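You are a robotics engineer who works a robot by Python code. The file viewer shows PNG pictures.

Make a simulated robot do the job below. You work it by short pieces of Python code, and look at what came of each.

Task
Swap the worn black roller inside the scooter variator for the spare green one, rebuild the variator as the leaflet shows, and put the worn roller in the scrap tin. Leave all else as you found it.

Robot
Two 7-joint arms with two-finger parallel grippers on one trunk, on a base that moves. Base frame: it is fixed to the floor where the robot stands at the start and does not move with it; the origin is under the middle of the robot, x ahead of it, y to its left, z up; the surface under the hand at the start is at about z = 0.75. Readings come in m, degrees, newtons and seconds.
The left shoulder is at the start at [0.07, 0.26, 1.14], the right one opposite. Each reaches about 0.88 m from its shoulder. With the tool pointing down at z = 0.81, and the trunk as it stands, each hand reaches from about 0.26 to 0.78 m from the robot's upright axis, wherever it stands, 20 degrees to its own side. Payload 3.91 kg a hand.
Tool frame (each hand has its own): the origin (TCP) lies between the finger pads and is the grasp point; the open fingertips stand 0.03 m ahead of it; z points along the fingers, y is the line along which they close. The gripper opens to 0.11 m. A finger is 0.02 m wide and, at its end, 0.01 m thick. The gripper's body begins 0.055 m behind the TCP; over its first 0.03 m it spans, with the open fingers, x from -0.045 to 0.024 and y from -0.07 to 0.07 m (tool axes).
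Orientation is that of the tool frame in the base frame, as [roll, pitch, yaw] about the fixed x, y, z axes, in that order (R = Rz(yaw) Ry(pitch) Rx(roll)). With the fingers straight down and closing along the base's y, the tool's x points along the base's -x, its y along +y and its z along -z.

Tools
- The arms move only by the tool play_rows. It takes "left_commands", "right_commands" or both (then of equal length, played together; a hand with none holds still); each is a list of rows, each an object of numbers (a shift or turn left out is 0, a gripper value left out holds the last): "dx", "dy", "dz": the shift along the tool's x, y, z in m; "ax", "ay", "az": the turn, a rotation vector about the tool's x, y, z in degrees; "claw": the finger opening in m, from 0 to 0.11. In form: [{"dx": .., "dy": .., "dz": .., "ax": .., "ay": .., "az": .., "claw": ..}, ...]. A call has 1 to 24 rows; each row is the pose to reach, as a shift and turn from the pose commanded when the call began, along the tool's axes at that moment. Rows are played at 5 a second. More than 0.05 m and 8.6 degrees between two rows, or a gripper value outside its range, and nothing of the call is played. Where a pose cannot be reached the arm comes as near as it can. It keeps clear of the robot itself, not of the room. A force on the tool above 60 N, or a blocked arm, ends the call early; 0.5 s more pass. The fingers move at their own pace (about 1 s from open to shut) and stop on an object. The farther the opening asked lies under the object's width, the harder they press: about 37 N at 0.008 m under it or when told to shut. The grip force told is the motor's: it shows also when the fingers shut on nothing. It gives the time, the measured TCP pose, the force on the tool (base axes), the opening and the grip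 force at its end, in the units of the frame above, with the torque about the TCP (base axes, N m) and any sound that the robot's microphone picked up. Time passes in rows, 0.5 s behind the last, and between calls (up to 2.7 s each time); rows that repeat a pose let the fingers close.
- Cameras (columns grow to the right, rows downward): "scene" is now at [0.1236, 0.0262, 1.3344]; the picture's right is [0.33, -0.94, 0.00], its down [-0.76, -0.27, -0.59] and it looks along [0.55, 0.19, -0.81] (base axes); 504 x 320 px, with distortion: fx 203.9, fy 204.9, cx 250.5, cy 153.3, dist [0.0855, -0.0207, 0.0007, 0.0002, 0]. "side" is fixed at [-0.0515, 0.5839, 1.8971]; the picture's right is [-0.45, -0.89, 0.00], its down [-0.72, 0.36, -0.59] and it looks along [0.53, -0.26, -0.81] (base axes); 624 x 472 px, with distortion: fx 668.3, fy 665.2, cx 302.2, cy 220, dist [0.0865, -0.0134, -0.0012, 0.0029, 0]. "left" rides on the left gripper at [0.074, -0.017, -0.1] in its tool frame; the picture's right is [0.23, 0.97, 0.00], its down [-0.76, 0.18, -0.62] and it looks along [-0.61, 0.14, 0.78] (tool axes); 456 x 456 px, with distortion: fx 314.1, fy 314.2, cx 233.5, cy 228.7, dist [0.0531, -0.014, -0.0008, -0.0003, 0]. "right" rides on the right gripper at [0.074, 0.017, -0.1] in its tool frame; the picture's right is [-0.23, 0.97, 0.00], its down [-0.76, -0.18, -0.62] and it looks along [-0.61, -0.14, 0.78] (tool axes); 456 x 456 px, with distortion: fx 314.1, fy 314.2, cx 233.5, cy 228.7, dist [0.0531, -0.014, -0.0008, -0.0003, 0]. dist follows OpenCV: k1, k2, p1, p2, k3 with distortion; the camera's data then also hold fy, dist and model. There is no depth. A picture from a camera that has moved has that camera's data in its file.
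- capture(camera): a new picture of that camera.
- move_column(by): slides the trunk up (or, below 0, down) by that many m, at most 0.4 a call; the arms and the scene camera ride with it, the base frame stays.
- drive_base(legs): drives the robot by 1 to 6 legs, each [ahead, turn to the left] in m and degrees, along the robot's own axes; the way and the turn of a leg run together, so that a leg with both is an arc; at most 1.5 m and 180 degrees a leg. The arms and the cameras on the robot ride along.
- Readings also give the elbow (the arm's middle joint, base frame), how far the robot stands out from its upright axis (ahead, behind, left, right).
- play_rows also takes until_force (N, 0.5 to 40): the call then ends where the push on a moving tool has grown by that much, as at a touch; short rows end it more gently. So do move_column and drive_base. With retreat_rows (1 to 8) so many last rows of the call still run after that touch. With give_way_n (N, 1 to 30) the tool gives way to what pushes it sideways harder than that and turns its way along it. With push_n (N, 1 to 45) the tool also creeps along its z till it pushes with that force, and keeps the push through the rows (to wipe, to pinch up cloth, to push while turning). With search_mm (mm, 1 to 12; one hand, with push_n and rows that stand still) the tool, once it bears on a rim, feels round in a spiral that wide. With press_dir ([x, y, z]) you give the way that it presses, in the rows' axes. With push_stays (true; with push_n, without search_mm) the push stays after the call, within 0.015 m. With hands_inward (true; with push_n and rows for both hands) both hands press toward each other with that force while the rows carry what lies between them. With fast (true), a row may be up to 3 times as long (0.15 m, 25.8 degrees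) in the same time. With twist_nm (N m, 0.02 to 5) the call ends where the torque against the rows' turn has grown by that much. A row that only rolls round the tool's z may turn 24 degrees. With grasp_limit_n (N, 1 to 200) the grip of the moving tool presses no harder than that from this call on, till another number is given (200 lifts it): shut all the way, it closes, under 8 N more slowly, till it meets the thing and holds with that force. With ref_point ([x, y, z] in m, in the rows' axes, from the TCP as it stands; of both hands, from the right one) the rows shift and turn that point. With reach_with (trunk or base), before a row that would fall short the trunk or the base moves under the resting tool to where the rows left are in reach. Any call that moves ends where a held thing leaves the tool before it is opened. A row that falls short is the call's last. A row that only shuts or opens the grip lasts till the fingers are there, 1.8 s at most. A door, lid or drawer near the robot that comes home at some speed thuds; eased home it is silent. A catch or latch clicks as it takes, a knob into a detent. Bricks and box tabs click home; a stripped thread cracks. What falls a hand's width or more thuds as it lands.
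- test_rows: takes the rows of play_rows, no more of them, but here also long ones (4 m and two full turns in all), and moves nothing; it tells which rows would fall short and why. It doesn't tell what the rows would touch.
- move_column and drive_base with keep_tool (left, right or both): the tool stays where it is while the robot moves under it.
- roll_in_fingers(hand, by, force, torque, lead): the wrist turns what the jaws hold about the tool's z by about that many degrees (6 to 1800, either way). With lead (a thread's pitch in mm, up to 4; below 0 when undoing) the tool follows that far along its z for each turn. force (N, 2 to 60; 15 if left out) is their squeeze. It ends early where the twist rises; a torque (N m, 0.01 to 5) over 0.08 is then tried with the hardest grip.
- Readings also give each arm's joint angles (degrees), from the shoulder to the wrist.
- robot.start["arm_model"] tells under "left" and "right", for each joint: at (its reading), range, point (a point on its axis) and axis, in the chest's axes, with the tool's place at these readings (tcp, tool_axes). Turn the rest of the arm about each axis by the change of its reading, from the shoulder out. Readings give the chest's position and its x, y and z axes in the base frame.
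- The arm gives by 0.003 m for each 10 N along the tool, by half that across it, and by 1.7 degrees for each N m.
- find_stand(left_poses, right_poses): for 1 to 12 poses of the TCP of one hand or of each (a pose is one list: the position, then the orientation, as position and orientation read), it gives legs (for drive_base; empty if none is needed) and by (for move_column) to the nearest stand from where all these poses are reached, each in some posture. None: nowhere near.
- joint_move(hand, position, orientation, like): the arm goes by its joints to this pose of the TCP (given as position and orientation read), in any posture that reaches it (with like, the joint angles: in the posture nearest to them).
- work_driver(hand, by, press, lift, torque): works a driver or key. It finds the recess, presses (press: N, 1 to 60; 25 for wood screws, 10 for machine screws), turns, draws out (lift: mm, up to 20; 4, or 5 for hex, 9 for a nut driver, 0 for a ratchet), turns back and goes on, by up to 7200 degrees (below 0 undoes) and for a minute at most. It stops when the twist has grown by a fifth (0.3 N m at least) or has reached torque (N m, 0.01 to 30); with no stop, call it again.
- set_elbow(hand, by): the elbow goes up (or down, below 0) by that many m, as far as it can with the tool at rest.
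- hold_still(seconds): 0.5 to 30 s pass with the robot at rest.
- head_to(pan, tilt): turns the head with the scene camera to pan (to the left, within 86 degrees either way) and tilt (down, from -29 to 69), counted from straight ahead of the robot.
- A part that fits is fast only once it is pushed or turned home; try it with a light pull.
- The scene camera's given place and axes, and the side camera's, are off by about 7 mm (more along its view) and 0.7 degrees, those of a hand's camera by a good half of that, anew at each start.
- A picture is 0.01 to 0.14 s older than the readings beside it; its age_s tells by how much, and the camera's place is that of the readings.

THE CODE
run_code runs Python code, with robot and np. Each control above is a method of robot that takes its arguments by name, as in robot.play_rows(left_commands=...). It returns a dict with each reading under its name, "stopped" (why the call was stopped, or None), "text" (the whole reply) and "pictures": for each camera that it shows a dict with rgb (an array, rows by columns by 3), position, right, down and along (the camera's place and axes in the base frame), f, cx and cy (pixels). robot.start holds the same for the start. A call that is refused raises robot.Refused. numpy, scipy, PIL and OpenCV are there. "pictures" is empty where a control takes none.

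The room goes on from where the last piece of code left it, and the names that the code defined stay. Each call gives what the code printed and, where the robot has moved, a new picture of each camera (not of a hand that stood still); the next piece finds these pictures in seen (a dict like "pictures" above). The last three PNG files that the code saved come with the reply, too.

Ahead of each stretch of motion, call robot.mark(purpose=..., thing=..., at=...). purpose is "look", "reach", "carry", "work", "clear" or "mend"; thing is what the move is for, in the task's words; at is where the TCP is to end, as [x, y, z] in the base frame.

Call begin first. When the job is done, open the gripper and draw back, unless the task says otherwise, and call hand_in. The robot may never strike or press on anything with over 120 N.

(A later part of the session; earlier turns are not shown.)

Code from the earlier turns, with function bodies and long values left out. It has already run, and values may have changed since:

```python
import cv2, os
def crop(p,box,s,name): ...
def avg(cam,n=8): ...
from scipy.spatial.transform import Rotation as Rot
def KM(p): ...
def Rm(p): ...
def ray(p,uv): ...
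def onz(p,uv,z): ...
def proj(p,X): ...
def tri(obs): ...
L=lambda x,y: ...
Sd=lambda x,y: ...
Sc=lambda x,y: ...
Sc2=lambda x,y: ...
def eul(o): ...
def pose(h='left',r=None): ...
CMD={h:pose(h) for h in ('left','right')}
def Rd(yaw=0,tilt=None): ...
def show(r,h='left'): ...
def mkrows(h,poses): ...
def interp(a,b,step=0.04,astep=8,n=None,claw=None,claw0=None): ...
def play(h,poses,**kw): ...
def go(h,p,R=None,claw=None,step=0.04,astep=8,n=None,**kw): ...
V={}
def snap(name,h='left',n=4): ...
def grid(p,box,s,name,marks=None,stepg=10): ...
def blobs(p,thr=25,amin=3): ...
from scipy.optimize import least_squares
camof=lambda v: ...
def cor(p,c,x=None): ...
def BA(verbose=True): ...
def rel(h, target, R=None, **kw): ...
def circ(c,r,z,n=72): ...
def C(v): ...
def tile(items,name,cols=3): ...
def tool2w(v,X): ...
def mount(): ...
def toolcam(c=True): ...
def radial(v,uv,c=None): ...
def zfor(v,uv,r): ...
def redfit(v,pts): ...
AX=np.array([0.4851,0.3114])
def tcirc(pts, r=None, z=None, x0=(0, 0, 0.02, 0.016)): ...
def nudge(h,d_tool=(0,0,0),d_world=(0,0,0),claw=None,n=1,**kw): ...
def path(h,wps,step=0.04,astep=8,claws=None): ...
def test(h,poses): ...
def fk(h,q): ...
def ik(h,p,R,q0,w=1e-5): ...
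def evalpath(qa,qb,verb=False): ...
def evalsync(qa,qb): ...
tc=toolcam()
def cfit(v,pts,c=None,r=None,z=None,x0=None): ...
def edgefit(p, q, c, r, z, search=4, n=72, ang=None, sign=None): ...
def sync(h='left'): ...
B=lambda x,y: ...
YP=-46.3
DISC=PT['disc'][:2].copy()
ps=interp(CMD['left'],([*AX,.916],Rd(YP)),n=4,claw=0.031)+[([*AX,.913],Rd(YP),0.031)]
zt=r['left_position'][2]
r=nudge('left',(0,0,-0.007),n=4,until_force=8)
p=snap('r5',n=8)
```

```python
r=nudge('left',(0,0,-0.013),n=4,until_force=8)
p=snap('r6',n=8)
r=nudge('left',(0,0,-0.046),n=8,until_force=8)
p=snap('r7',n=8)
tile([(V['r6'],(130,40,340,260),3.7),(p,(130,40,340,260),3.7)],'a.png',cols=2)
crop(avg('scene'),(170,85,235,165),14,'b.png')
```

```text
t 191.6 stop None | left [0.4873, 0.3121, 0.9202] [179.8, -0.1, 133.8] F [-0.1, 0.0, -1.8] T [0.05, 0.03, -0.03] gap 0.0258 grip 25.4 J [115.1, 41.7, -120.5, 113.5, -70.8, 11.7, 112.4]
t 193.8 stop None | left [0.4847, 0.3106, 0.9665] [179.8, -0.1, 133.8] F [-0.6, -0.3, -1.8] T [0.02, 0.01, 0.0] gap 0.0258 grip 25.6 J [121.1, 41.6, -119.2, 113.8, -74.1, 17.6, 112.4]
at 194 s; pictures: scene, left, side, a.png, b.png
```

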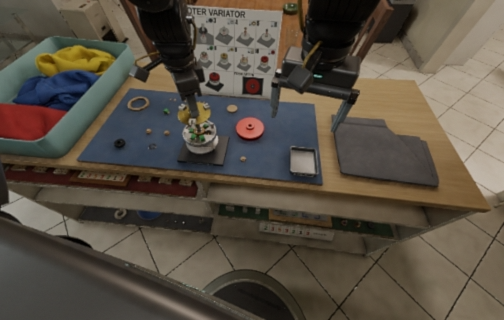

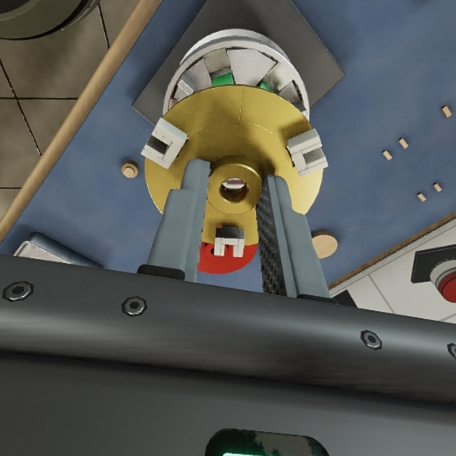

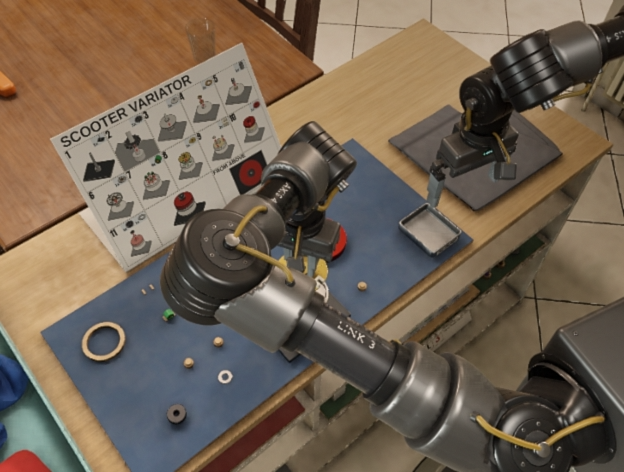

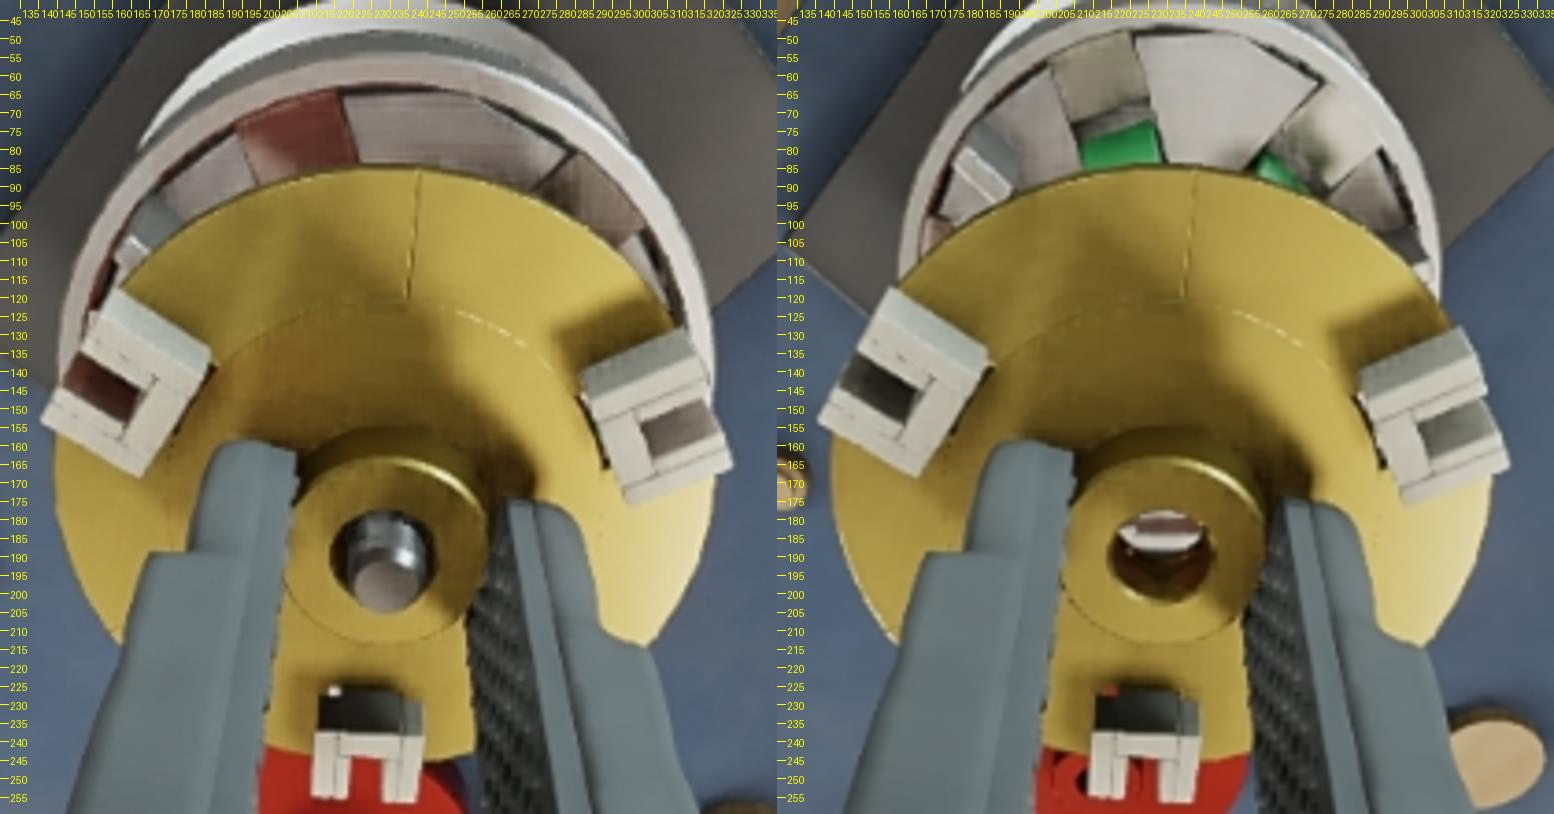

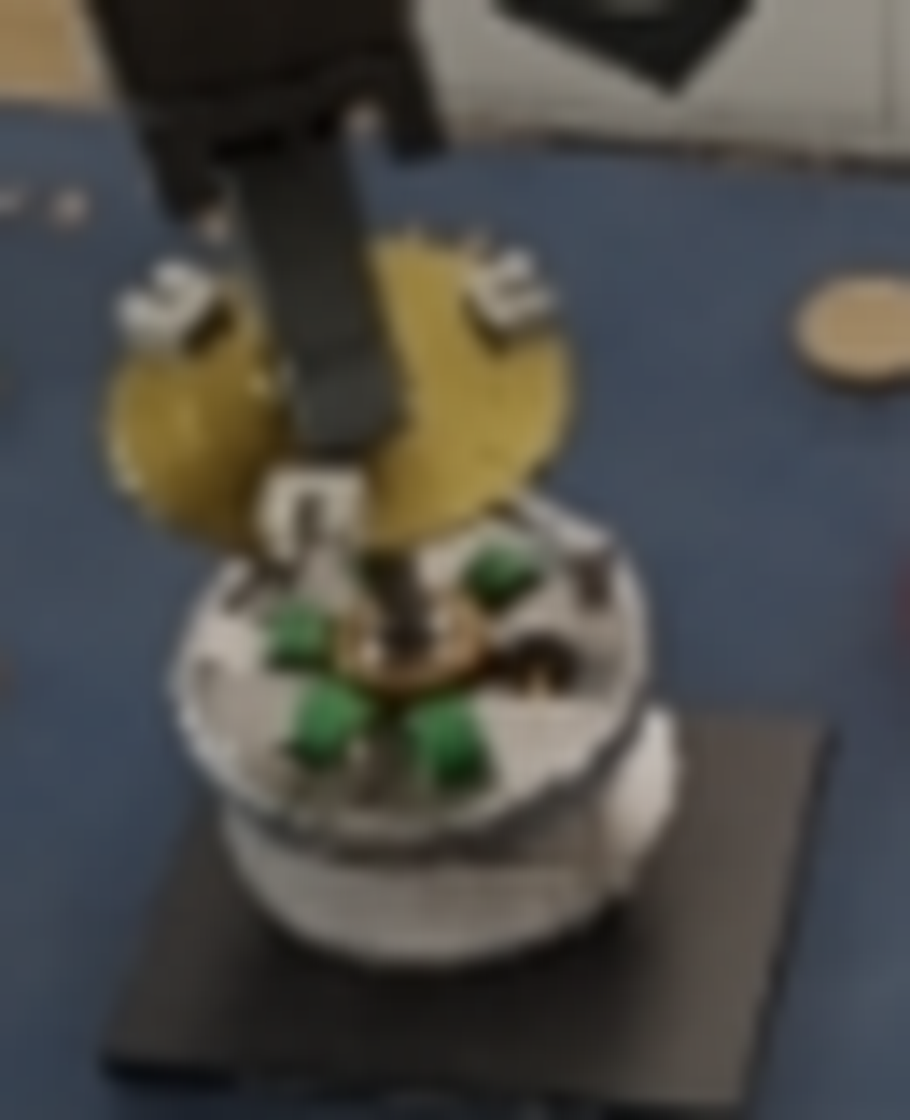

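```python
from scipy.interpolate import CubicSpline,PchipInterpolator
def smooth(h,wps,n,R1=None,claw=None,rot_span=(0,1),claws=None):
    # eased path through waypoints, n rows
    p0,R0=CMD[h]; R1=R0 if R1 is None else R1
    P_=np.array([p0]+[np.array(w,float) for w in wps]); s=np.r_[0,np.cumsum(np.linalg.norm(np.diff(P_,axis=0),axis=1))]; s/=s[-1]
    f=PchipInterpolator(s,P_); rv=(R0.inv()*R1).as_rotvec(); out=[]
    for i in range(1,n+1):
        t=i/n; u=0.5-0.5*np.cos(np.pi*t); a=np.clip((t-rot_span[0])/(rot_span[1]-rot_span[0]),0,1)
        c=claw
        if claws:
            c=None
            for t0,cv in claws:
                if t>=t0: c=cv
        out.append((f(u),R0*Rot.from_rotvec(rv*a),c))
    return out
CMD['left']=(np.array([0.4850,0.3112,0.9660]),Rd(YP))
robot.mark(purpose='carry',thing='ramp plate',at=[*DISC,0.805])
ps=smooth('left',[[.56,.308,.962],[.66,.302,.925],[.70,.30,.865],[*DISC,.826]],18)
r=play('left',ps)
p=snap('r8',n=8); crop(p,(130,40,340,280),4.5,'a.png')
S4={'side':avg('side'),'scene':avg('scene')}
crop(S4['side'],(255,250,345,340),12,'b.png');crop(S4['scene'],(170,100,235,165),16,'c.png')
```

```text
t 197.7 stop None | left [0.7027, 0.3006, 0.8265] [179.8, -0.1, 133.8] F [0.3, -0.3, -1.6] T [0.03, 0.03, -0.02] gap 0.0258 grip 25.9 J [92.3, 6.9, -140.6, 29.8, -61.4, 43.1, 77.1]
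at 198 s; pictures: scene, left, side, a.png, b.png, c.png
```

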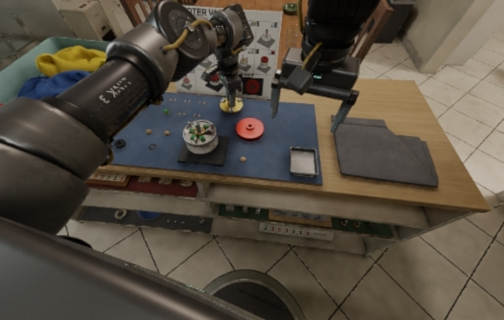

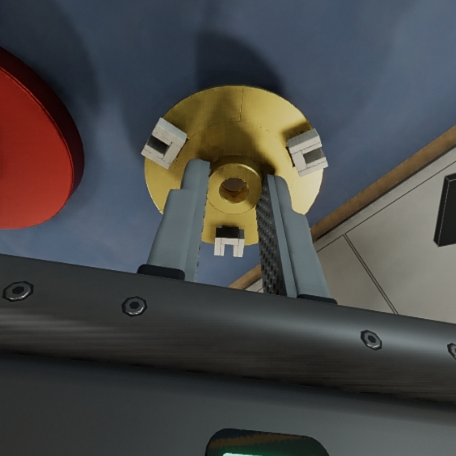

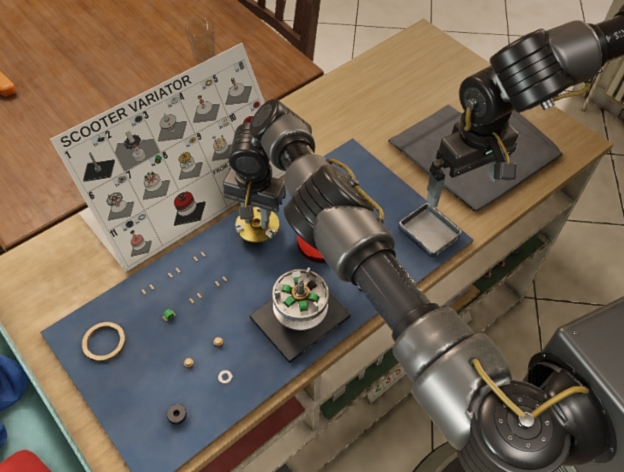

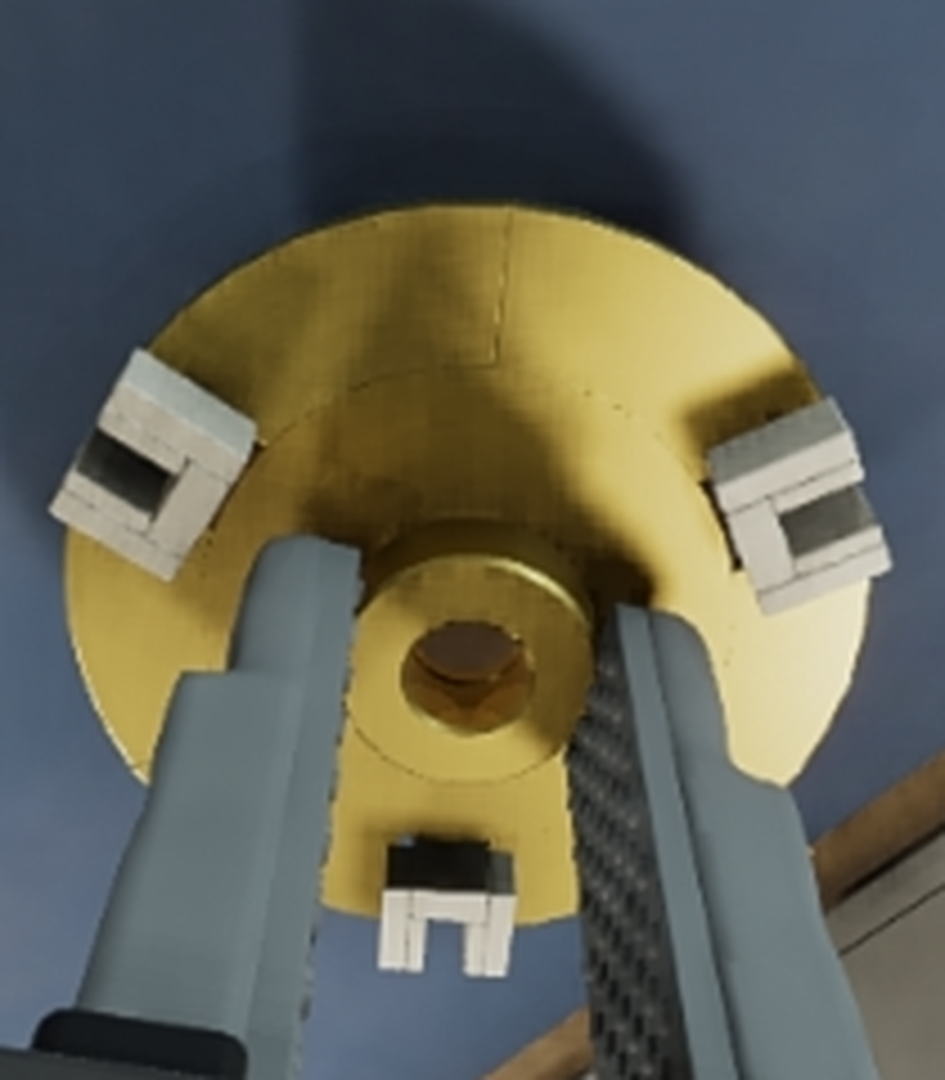

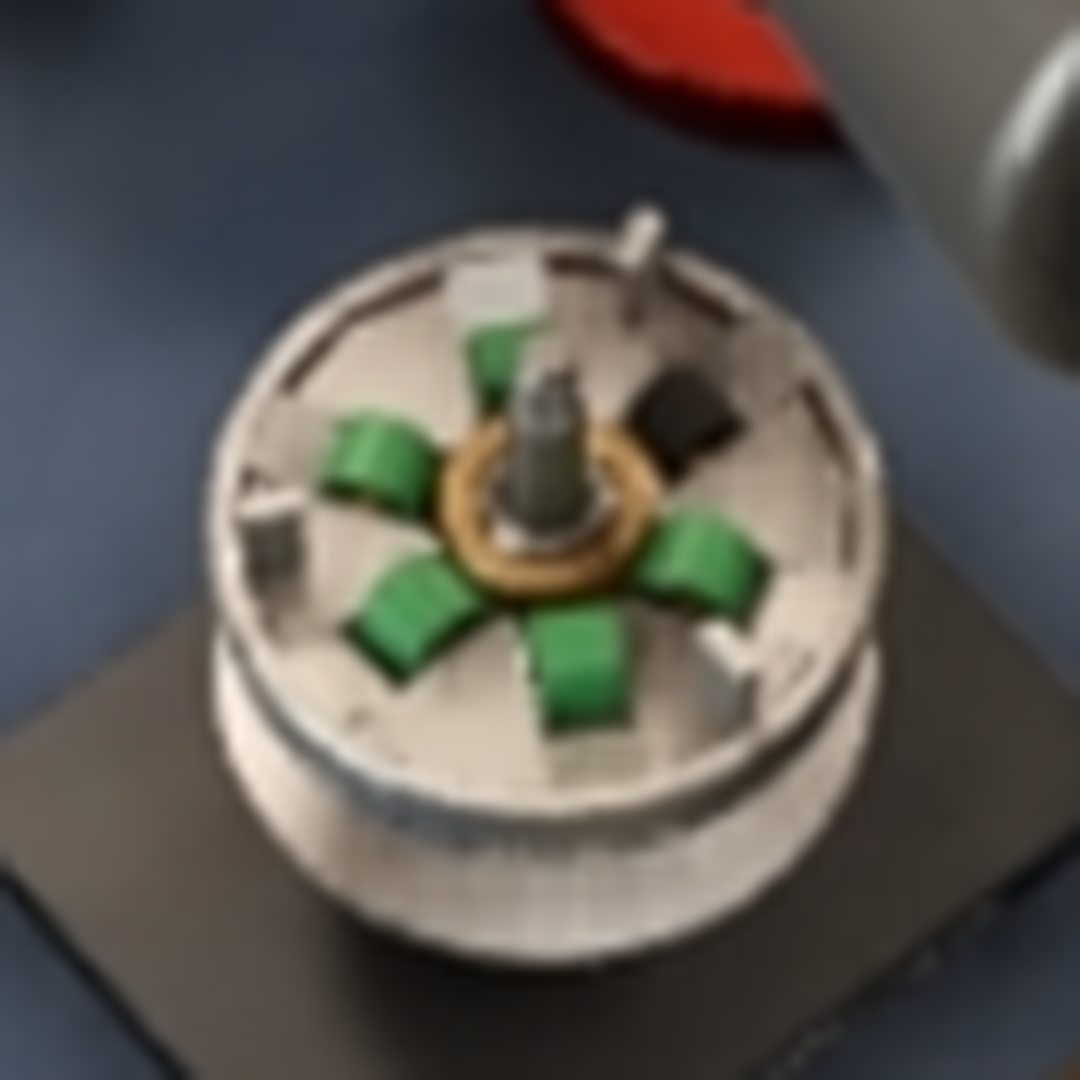

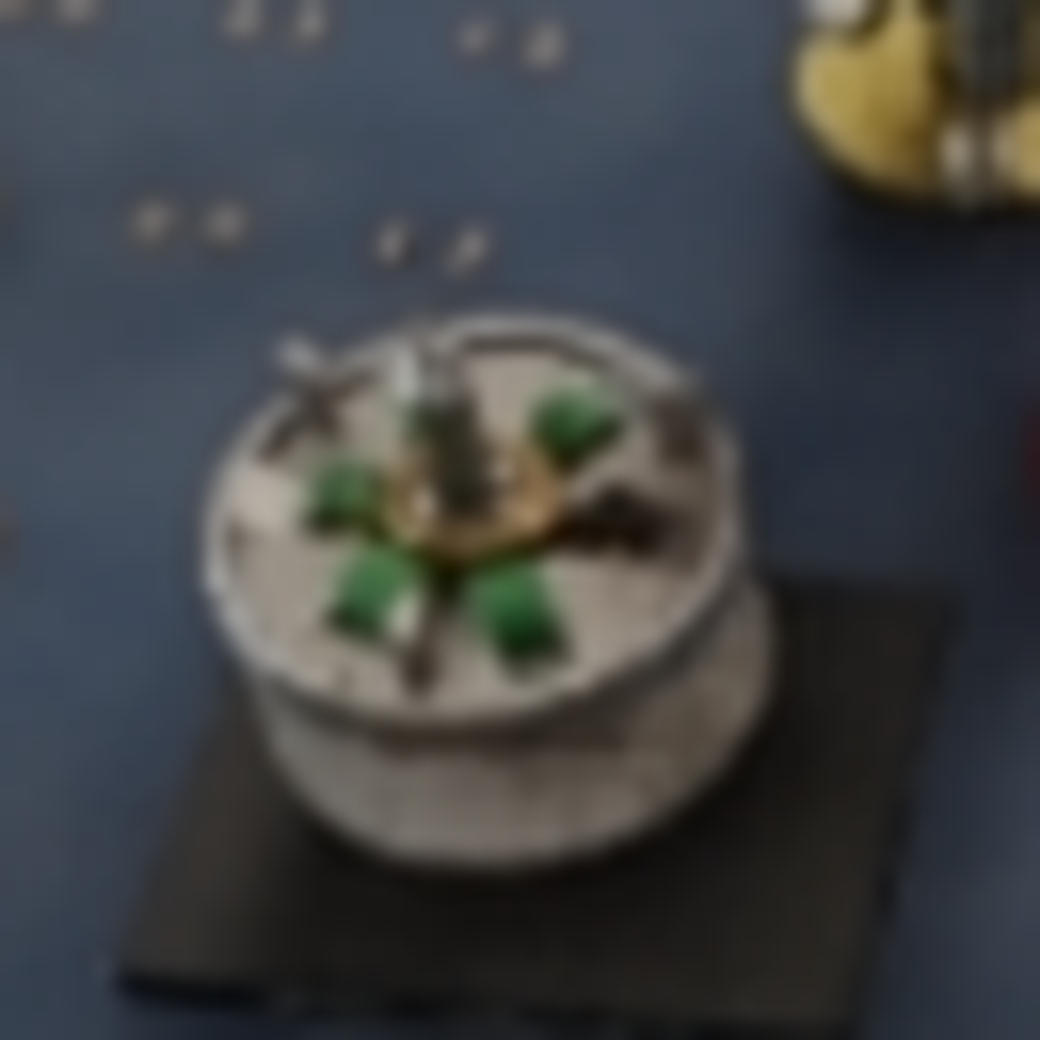

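```python
r=go('left',[*DISC,0.796],step=0.0025,until_force=3)
p=snap('r9',n=8)
tile([(V['r8'],(130,40,340,270),3.7),(p,(130,40,340,270),3.7)],'a.png',cols=2)
crop(avg('side'),(225,195,295,265),12,'b.png')
```

```text
t 200.1 stop stopped in row 10 (left hand): the force on the tool changed by as much as was asked; the commanded pose now lies on the row's line, as far along as the tool got | left [0.7037, 0.2993, 0.8084] [179.8, -0.1, 133.8] F [-0.6, -0.9, -1.5] T [0.03, -0.01, -0.01] gap 0.0258 grip 25.8 J [89.8, 5.7, -142.7, 26.9, -59.1, 44.8, 78.1]
at 200 s; pictures: scene, left, side, a.png, b.png
```

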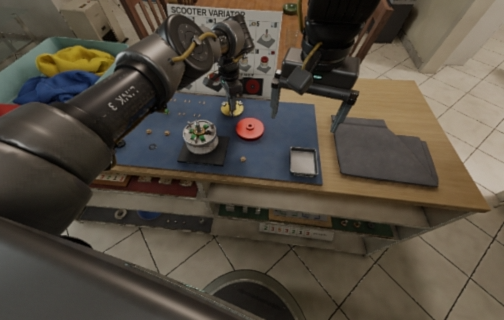

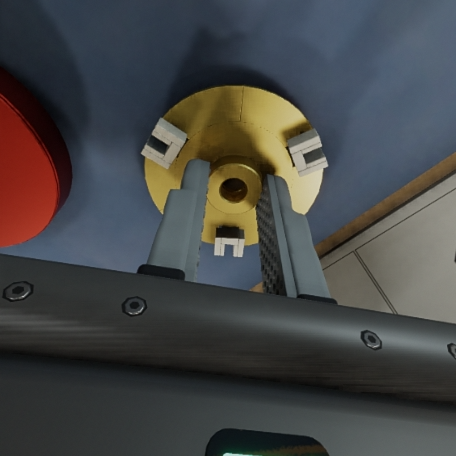

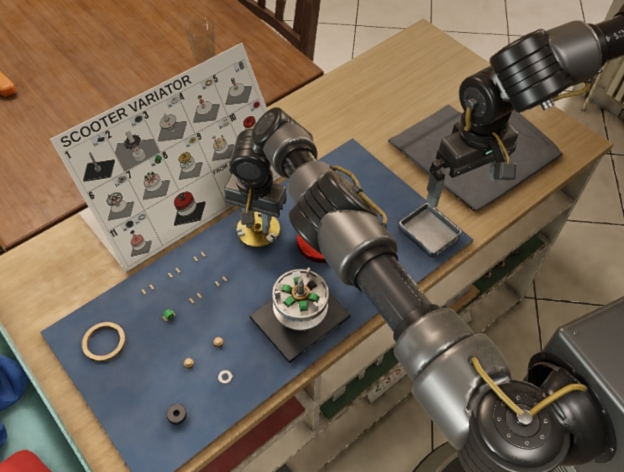

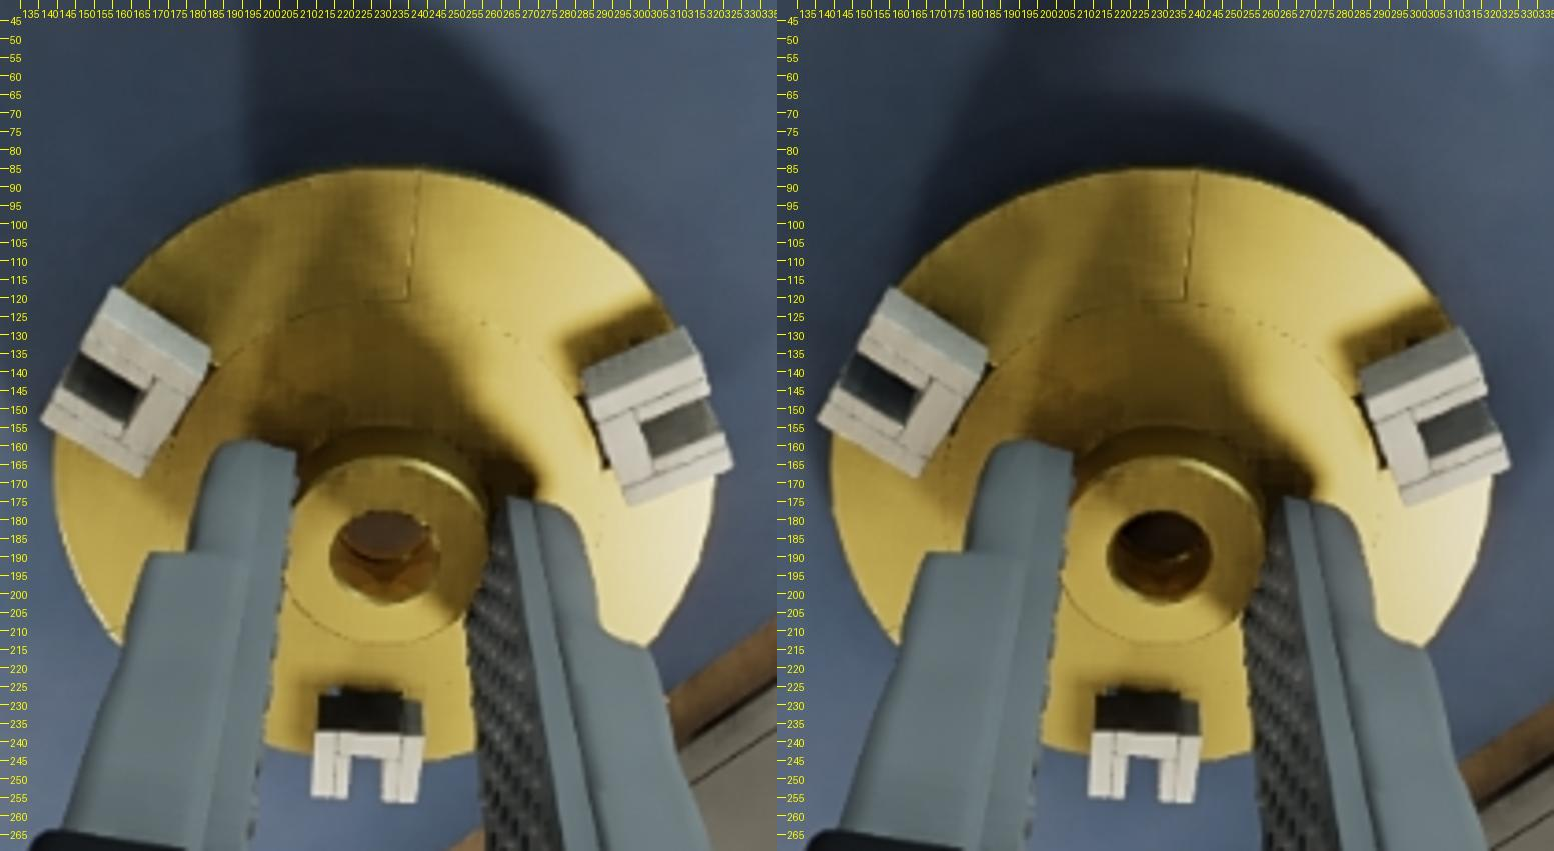

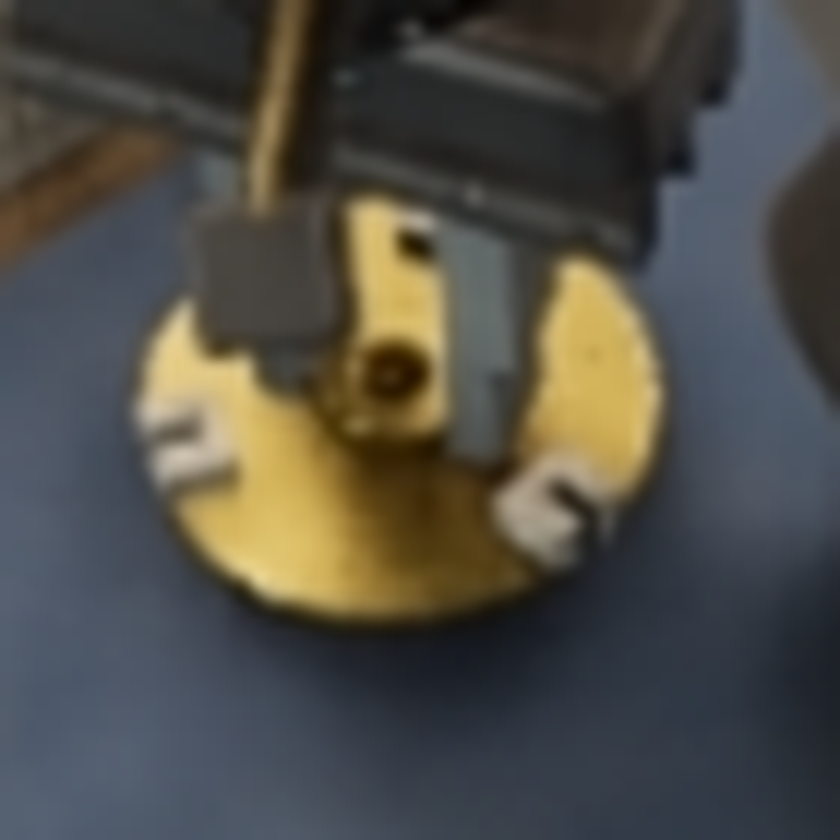

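```python
p0=np.array([0.7037,0.2995,0.8084]); CMD['left']=(p0,Rd(YP)); PDOWN=p0.copy()
robot.mark(purpose='clear',thing='ramp plate',at=[*DISC,0.84])
r=play('left',[(p0+[0,0,-.0007],Rd(YP),None),(p0+[0,0,-.0007],Rd(YP),0.0315),(p0+[0,0,-.0005],Rd(YP),0.0315),(p0+[0,0,.004],Rd(YP),0.0315),(p0+[0,0,.014],Rd(YP),0.0315),(p0+[0,0,.032],Rd(YP),0.0315)])
p=snap('r10',n=8); crop(p,(130,20,340,240),4.5,'b.png')
A=np.radians(-76.7); er=np.array([np.cos(A),np.sin(A)]); et=np.array([-np.sin(A),np.cos(A)])
BL=AX+0.026*er; YR=-76.7
robot.mark(purpose='reach',thing='worn black roller',at=[*BL,0.885])
ps=smooth('left',[[.69,.298,.885],[.63,.294,.935],[.53,.288,.945],[*BL,.94]],12,R1=Rd(YR),claw=0.018,rot_span=(.15,.9))
r=play('left',ps)
p=snap('k1',n=8); crop(p,(130,0,340,210),6,'a.png')
```

```text
t 201.8 stop None | left [0.7027, 0.3018, 0.8386] [179.8, -0.1, 133.8] F [0.2, 0.3, 0.6] T [0.02, -0.01, -0.01] gap 0.0316 grip 0.1 J [93.4, 6.9, -140.4, 30.1, -62.8, 43.5, 76.4]
t 204.6 stop None | left [0.4909, 0.2868, 0.9385] [180.0, 0.1, 103.5] F [0.6, 0.4, -0.3] T [0.0, 0.01, 0.0] gap 0.0183 grip 0.1 J [116.3, 38.7, -118.4, 112.9, -71.6, 14.3, 84.8]
at 205 s; pictures: scene, left, side, b.png, a.png
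```

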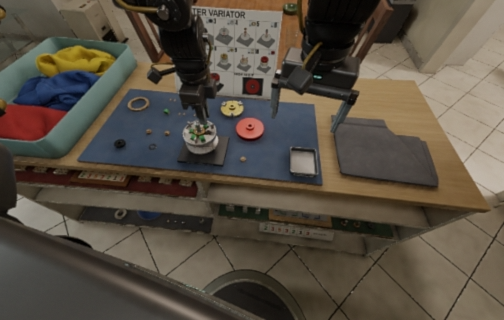

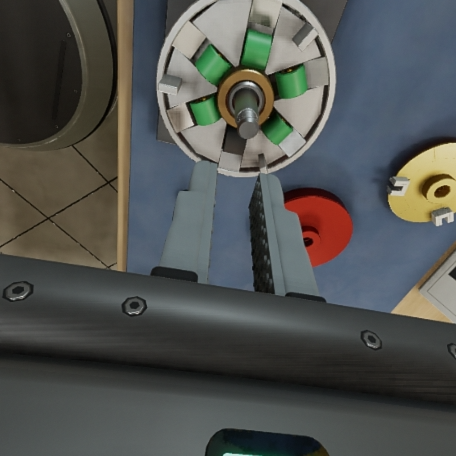

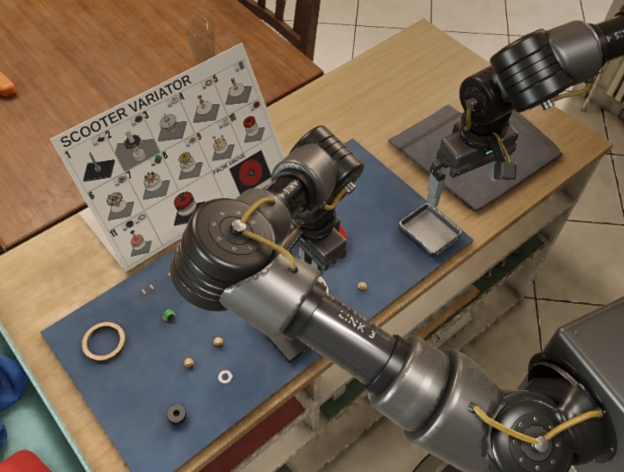

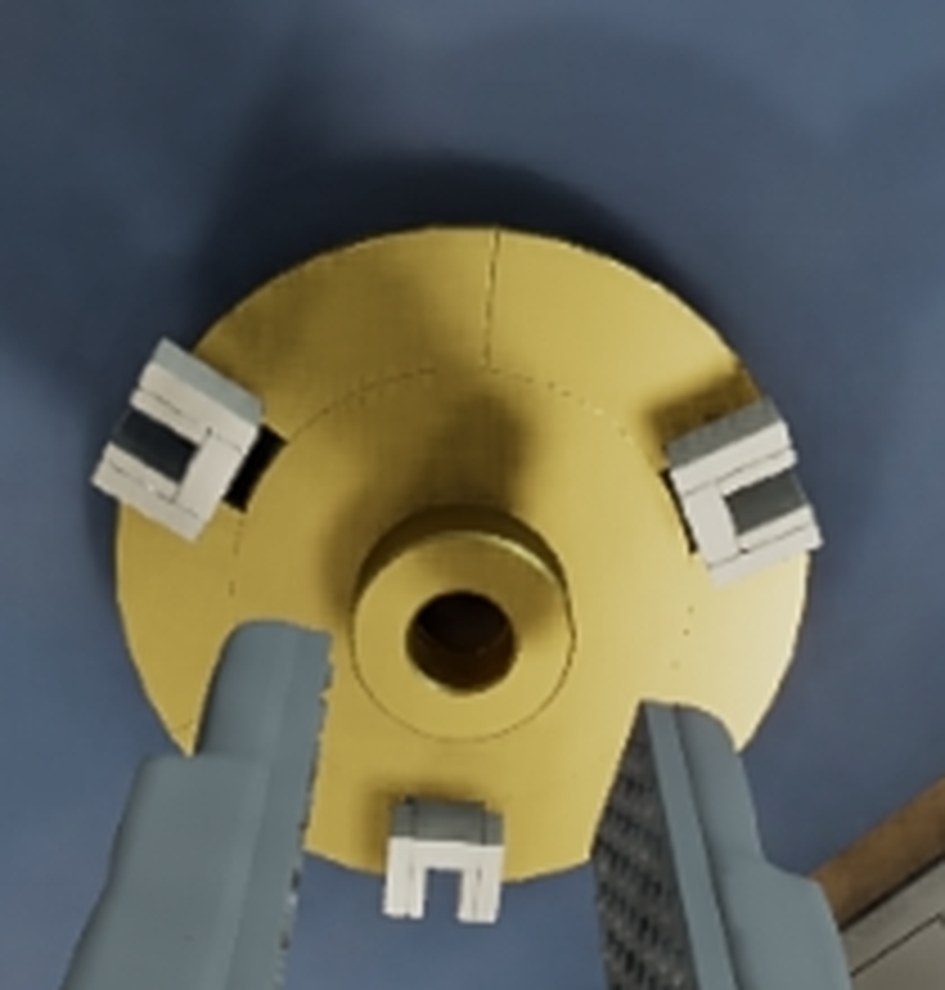

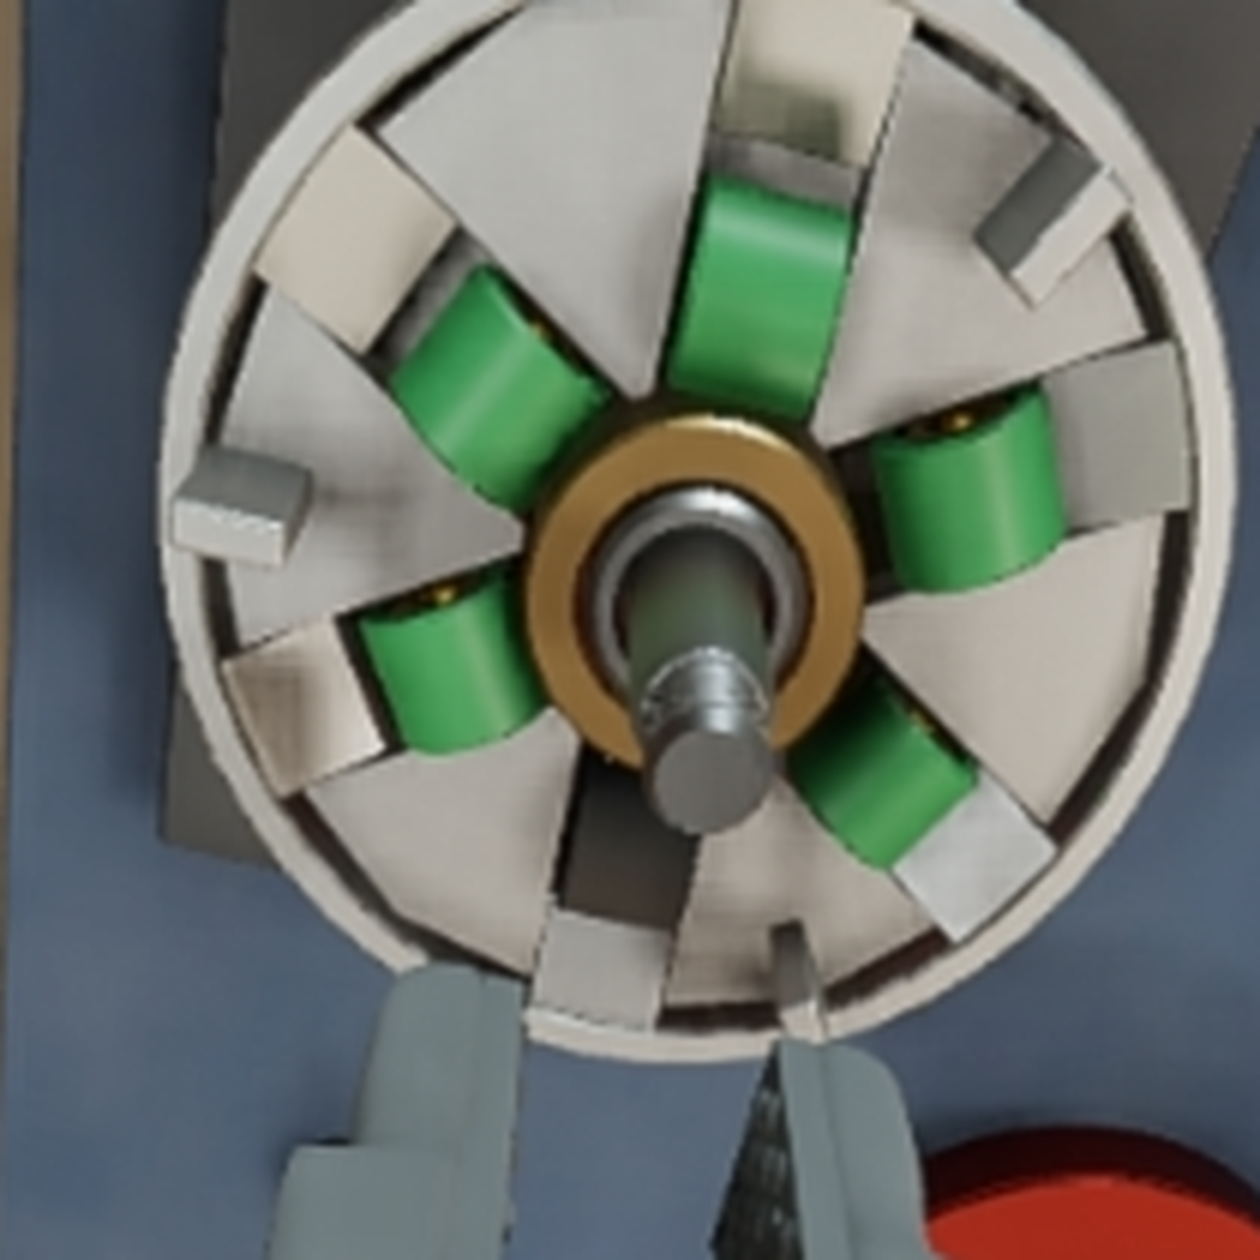

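```python
B=lambda x,y:(x/6-.5+130,y/6-.5)
q=C('k1')
tip=cfit('k1',[B(707,727),B(707,834),B(650,780),B(765,780)],z=.902); print('tip',tip)
def sym(pts,label,n=None):
    # points of equal radius and height around a common centre
    def f(x): return [np.linalg.norm(onz(q,B(*u),x[2])[:2]-x[:2])-x[3] for u in pts]+list(.05*(x[:2]-AX))
    s=least_squares(f,[*AX,.86,.03],x_scale=.001); print(label,s.x,np.round(s.fun*1000,1)); return s.x
print('bush',cfit('k1',[B(700,415),B(527,590),B(864,595),B(580,465),B(825,470),B(580,742),B(800,738)],c=AX,x0=[*AX,.86,.016]))
print('boss',cfit('k1',[B(700,484),B(591,595),B(809,597)],c=AX,x0=[*AX,.86,.01]))
print('rim in',cfit('k1',[B(700,1037),B(203,540),B(1197,500),B(352,125),B(1060,845),B(300,815)],c=AX,x0=[*AX,.86,.046]))
print('rim out',cfit('k1',[B(690,1062),B(160,520),B(1238,490),B(1090,870),B(270,850),B(300,100),B(1130,130)],c=AX,x0=[*AX,.86,.046]))
def pol(u,z,c=AX):
    X=onz(q,B(*u),z)[:2]-c; return round(np.linalg.norm(X)*1000,1),round(np.degrees(np.arctan2(X[1],X[0])),1)
for z in (.850,.854,.858):
    print(z,'walltips',[pol(u,z) for u in ((643,398),(812,447),(858,625),(527,535))],'wallcorners',[pol(u,z) for u in ((380,135),(915,45),(1147,335),(1163,515),(1045,820),(665,1003),(525,975),(305,795),(243,643),(265,290))])
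for z in (.872,.875,.878):
    print(z,'rib1',[pol(u,z) for u in ((175,502),(285,522),(280,566),(172,545))],'rib2',[pol(u,z) for u in ((1008,275),(1105,168),(1132,200),(1036,305))])
grid(V['k1'],(200,110,280,185),14,'a.png',stepg=5)
```

```text
tip (array([0.4841, 0.3118, 0.885 , 0.0042]), array([-0.13, -0.12,  0.13,  0.12]))
bush (array([0.4851, 0.3114, 0.8577, 0.0161]), array([ 0.06, -0.11, -0.6 ,  0.19,  0.04,  0.64, -0.21]))
boss (array([0.4851, 0.3114, 0.8566, 0.0103]), array([ 0.07, -0.27,  0.19]))
rim in (array([0.4851, 0.3114, 0.8528, 0.0464]), array([ 0.77,  0.02,  0.27,  0.2 , -0.52, -0.75]))
rim out (array([0.4851, 0.3114, 0.853 , 0.0502]), array([-0.1 , -0.  ,  0.02, -0.02,  0.22,  0.21, -0.32]))
0.85 walltips [(np.float64(16.7), np.float64(133.9)), (np.float64(15.8), np.float64(74.4)), (np.float64(16.5), np.float64(12.4)), (np.float64(16.6), np.float64(-169.0))] wallcorners [(np.float64(44.6), np.float64(153.7)), (np.float64(44.6), np.float64(93.7)), (np.float64(44.7), np.float64(53.4)), (np.float64(44.3), np.float64(33.6)), (np.float64(44.0), np.float64(-6.4)), (np.float64(44.5), np.float64(-66.9)), (np.float64(44.7), np.float64(-87.4)), (np.float64(44.9), np.float64(-126.4)), (np.float64(44.6), np.float64(-146.7)), (np.float64(45.3), np.float64(173.8))]
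0.854 walltips [(np.float64(17.5), np.float64(133.3)), (np.float64(16.3), np.float64(77.5)), (np.float64(15.8), np.float64(16.3)), (np.float64(16.8), np.float64(-172.7))] wallcorners [(np.float64(44.7), np.float64(153.0)), (np.float64(44.7), np.float64(94.5)), (np.float64(44.1), np.float64(54.9)), (np.float64(43.3), np.float64(35.1)), (np.float64(42.3), np.float64(-5.2)), (np.float64(42.4), np.float64(-67.2)), (np.float64(42.8), np.float64(-88.2)), (np.float64(43.6), np.float64(-127.8)), (np.float64(43.7), np.float64(-148.2)), (np.float64(45.1), np.float64(172.7))]
0.858 walltips [(np.float64(18.3), np.float64(132.6)), (np.float64(16.7), np.float64(80.5)), (np.float64(15.1), np.float64(20.6)), (np.float64(17.0), np.float64(-176.3))] wallcorners [(np.float64(44.8), np.float64(152.3)), (np.float64(44.8), np.float64(95.2)), (np.float64(43.6), np.float64(56.3)), (np.float64(42.5), np.float64(36.7)), (np.float64(40.7), np.float64(-3.9)), (np.float64(40.3), np.float64(-67.5)), (np.float64(40.8), np.float64(-89.1)), (np.float64(42.3), np.float64(-129.4)), (np.float64(42.8), np.float64(-149.8)), (np.float64(44.9), np.float64(171.6))]
0.872 rib1 [(np.float64(45.8), np.float64(-169.8)), (np.float64(36.9), np.float64(-171.4)), (np.float64(36.8), np.float64(-165.9)), (np.float64(45.8), np.float64(-165.5))] rib2 [(np.float64(36.6), np.float64(77.5)), (np.float64(45.8), np.float64(76.6)), (np.float64(45.9), np.float64(72.7)), (np.float64(36.7), np.float64(72.6))]
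0.875 rib1 [(np.float64(45.4), np.float64(-170.9)), (np.float64(36.7), np.float64(-172.8)), (np.float64(36.5), np.float64(-167.3)), (np.float64(45.3), np.float64(-166.7))] rib2 [(np.float64(36.6), np.float64(78.6)), (np.float64(45.7), np.float64(77.5)), (np.float64(45.7), np.float64(73.7)), (np.float64(36.7), np.float64(73.8))]
0.878 rib1 [(np.float64(45.0), np.float64(-172.1)), (np.float64(36.5), np.float64(-174.2)), (np.float64(36.2), np.float64(-168.8)), (np.float64(44.9), np.float64(-167.9))] rib2 [(np.float64(36.7), np.float64(79.7)), (np.float64(45.6), np.float64(78.4)), (np.float64(45.5), np.float64(74.6)), (np.float64(36.6), np.float64(75.0))]
at 205 s; pictures: a.png
```

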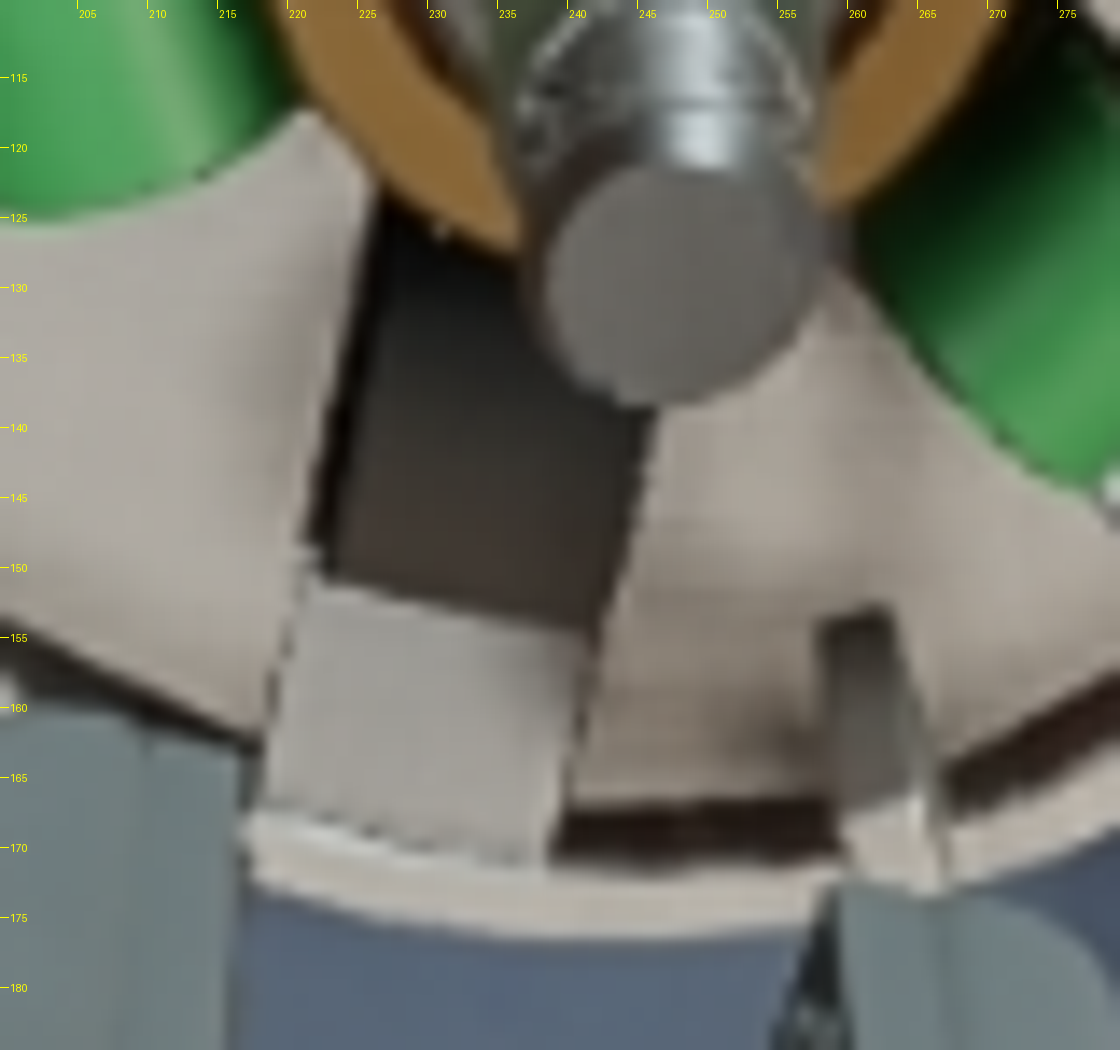

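```python
from scipy.ndimage import map_coordinates
def cyl(c,axis,D,Ln,n=48):
    a=np.array([np.cos(np.radians(axis)),np.sin(np.radians(axis)),0]); b=np.cross([0,0,1],a); t=np.linspace(0,2*np.pi,n,endpoint=False)
    ring=np.outer(np.cos(t),b)*D/2+np.outer(np.sin(t),[0,0,1])*D/2
    return np.array(c)+ring+a*Ln/2, np.array(c)+ring-a*Ln/2
def greenmask(p):
    a=p['rgb'].astype(float); return (a[...,1]-np.maximum(a[...,0],a[...,2]))/(a[...,1]+15)
def hullmask(q,pts,shape,s=4):
    uv=(proj(q,pts)+.5)*s-.5; m=np.zeros((shape[0]*s,shape[1]*s),np.uint8); cv2.fillConvexPoly(m,cv2.convexHull((uv*16).astype(np.int32)),255,shift=4); return m
q=C('k1')
for z in (.850,.853,.856):
    a,b=onz(q,B(690,290),z),onz(q,B(832,320),z); print(z,'len',np.linalg.norm(a-b), 'black',np.linalg.norm(onz(q,(222.8,151),z)-onz(q,(241.3,154.3),z)), pol((6*(232-130+.5),6*(152.7+.5)),z),'top roller ends',pol((782,193),z),pol((738,405),z))
tile([(V['v1'],(360,205,392,240),14),(V['v5'],(420,200,455,235),14),(V['v7'],(412,122,447,157),14),(V['s0'],(232,220,264,252),14),(S4['side'],(155,302,183,330),16)],'a.png')
```

```text
0.85 len 0.012849965739646897 black 0.012232731412530468 (np.float64(35.3), np.float64(-76.8)) top roller ends (np.float64(32.0), np.float64(104.1)) (np.float64(15.7), np.float64(103.0))
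0.853 len 0.012648058124387209 black 0.012040522213093026 (np.float64(33.9), np.float64(-77.3)) top roller ends (np.float64(32.3), np.float64(104.6)) (np.float64(16.3), np.float64(104.1))
0.856 len 0.012446150509127483 black 0.011848313013655529 (np.float64(32.6), np.float64(-77.8)) top roller ends (np.float64(32.6), np.float64(105.1)) (np.float64(16.8), np.float64(105.1))
at 205 s; pictures: a.png
```

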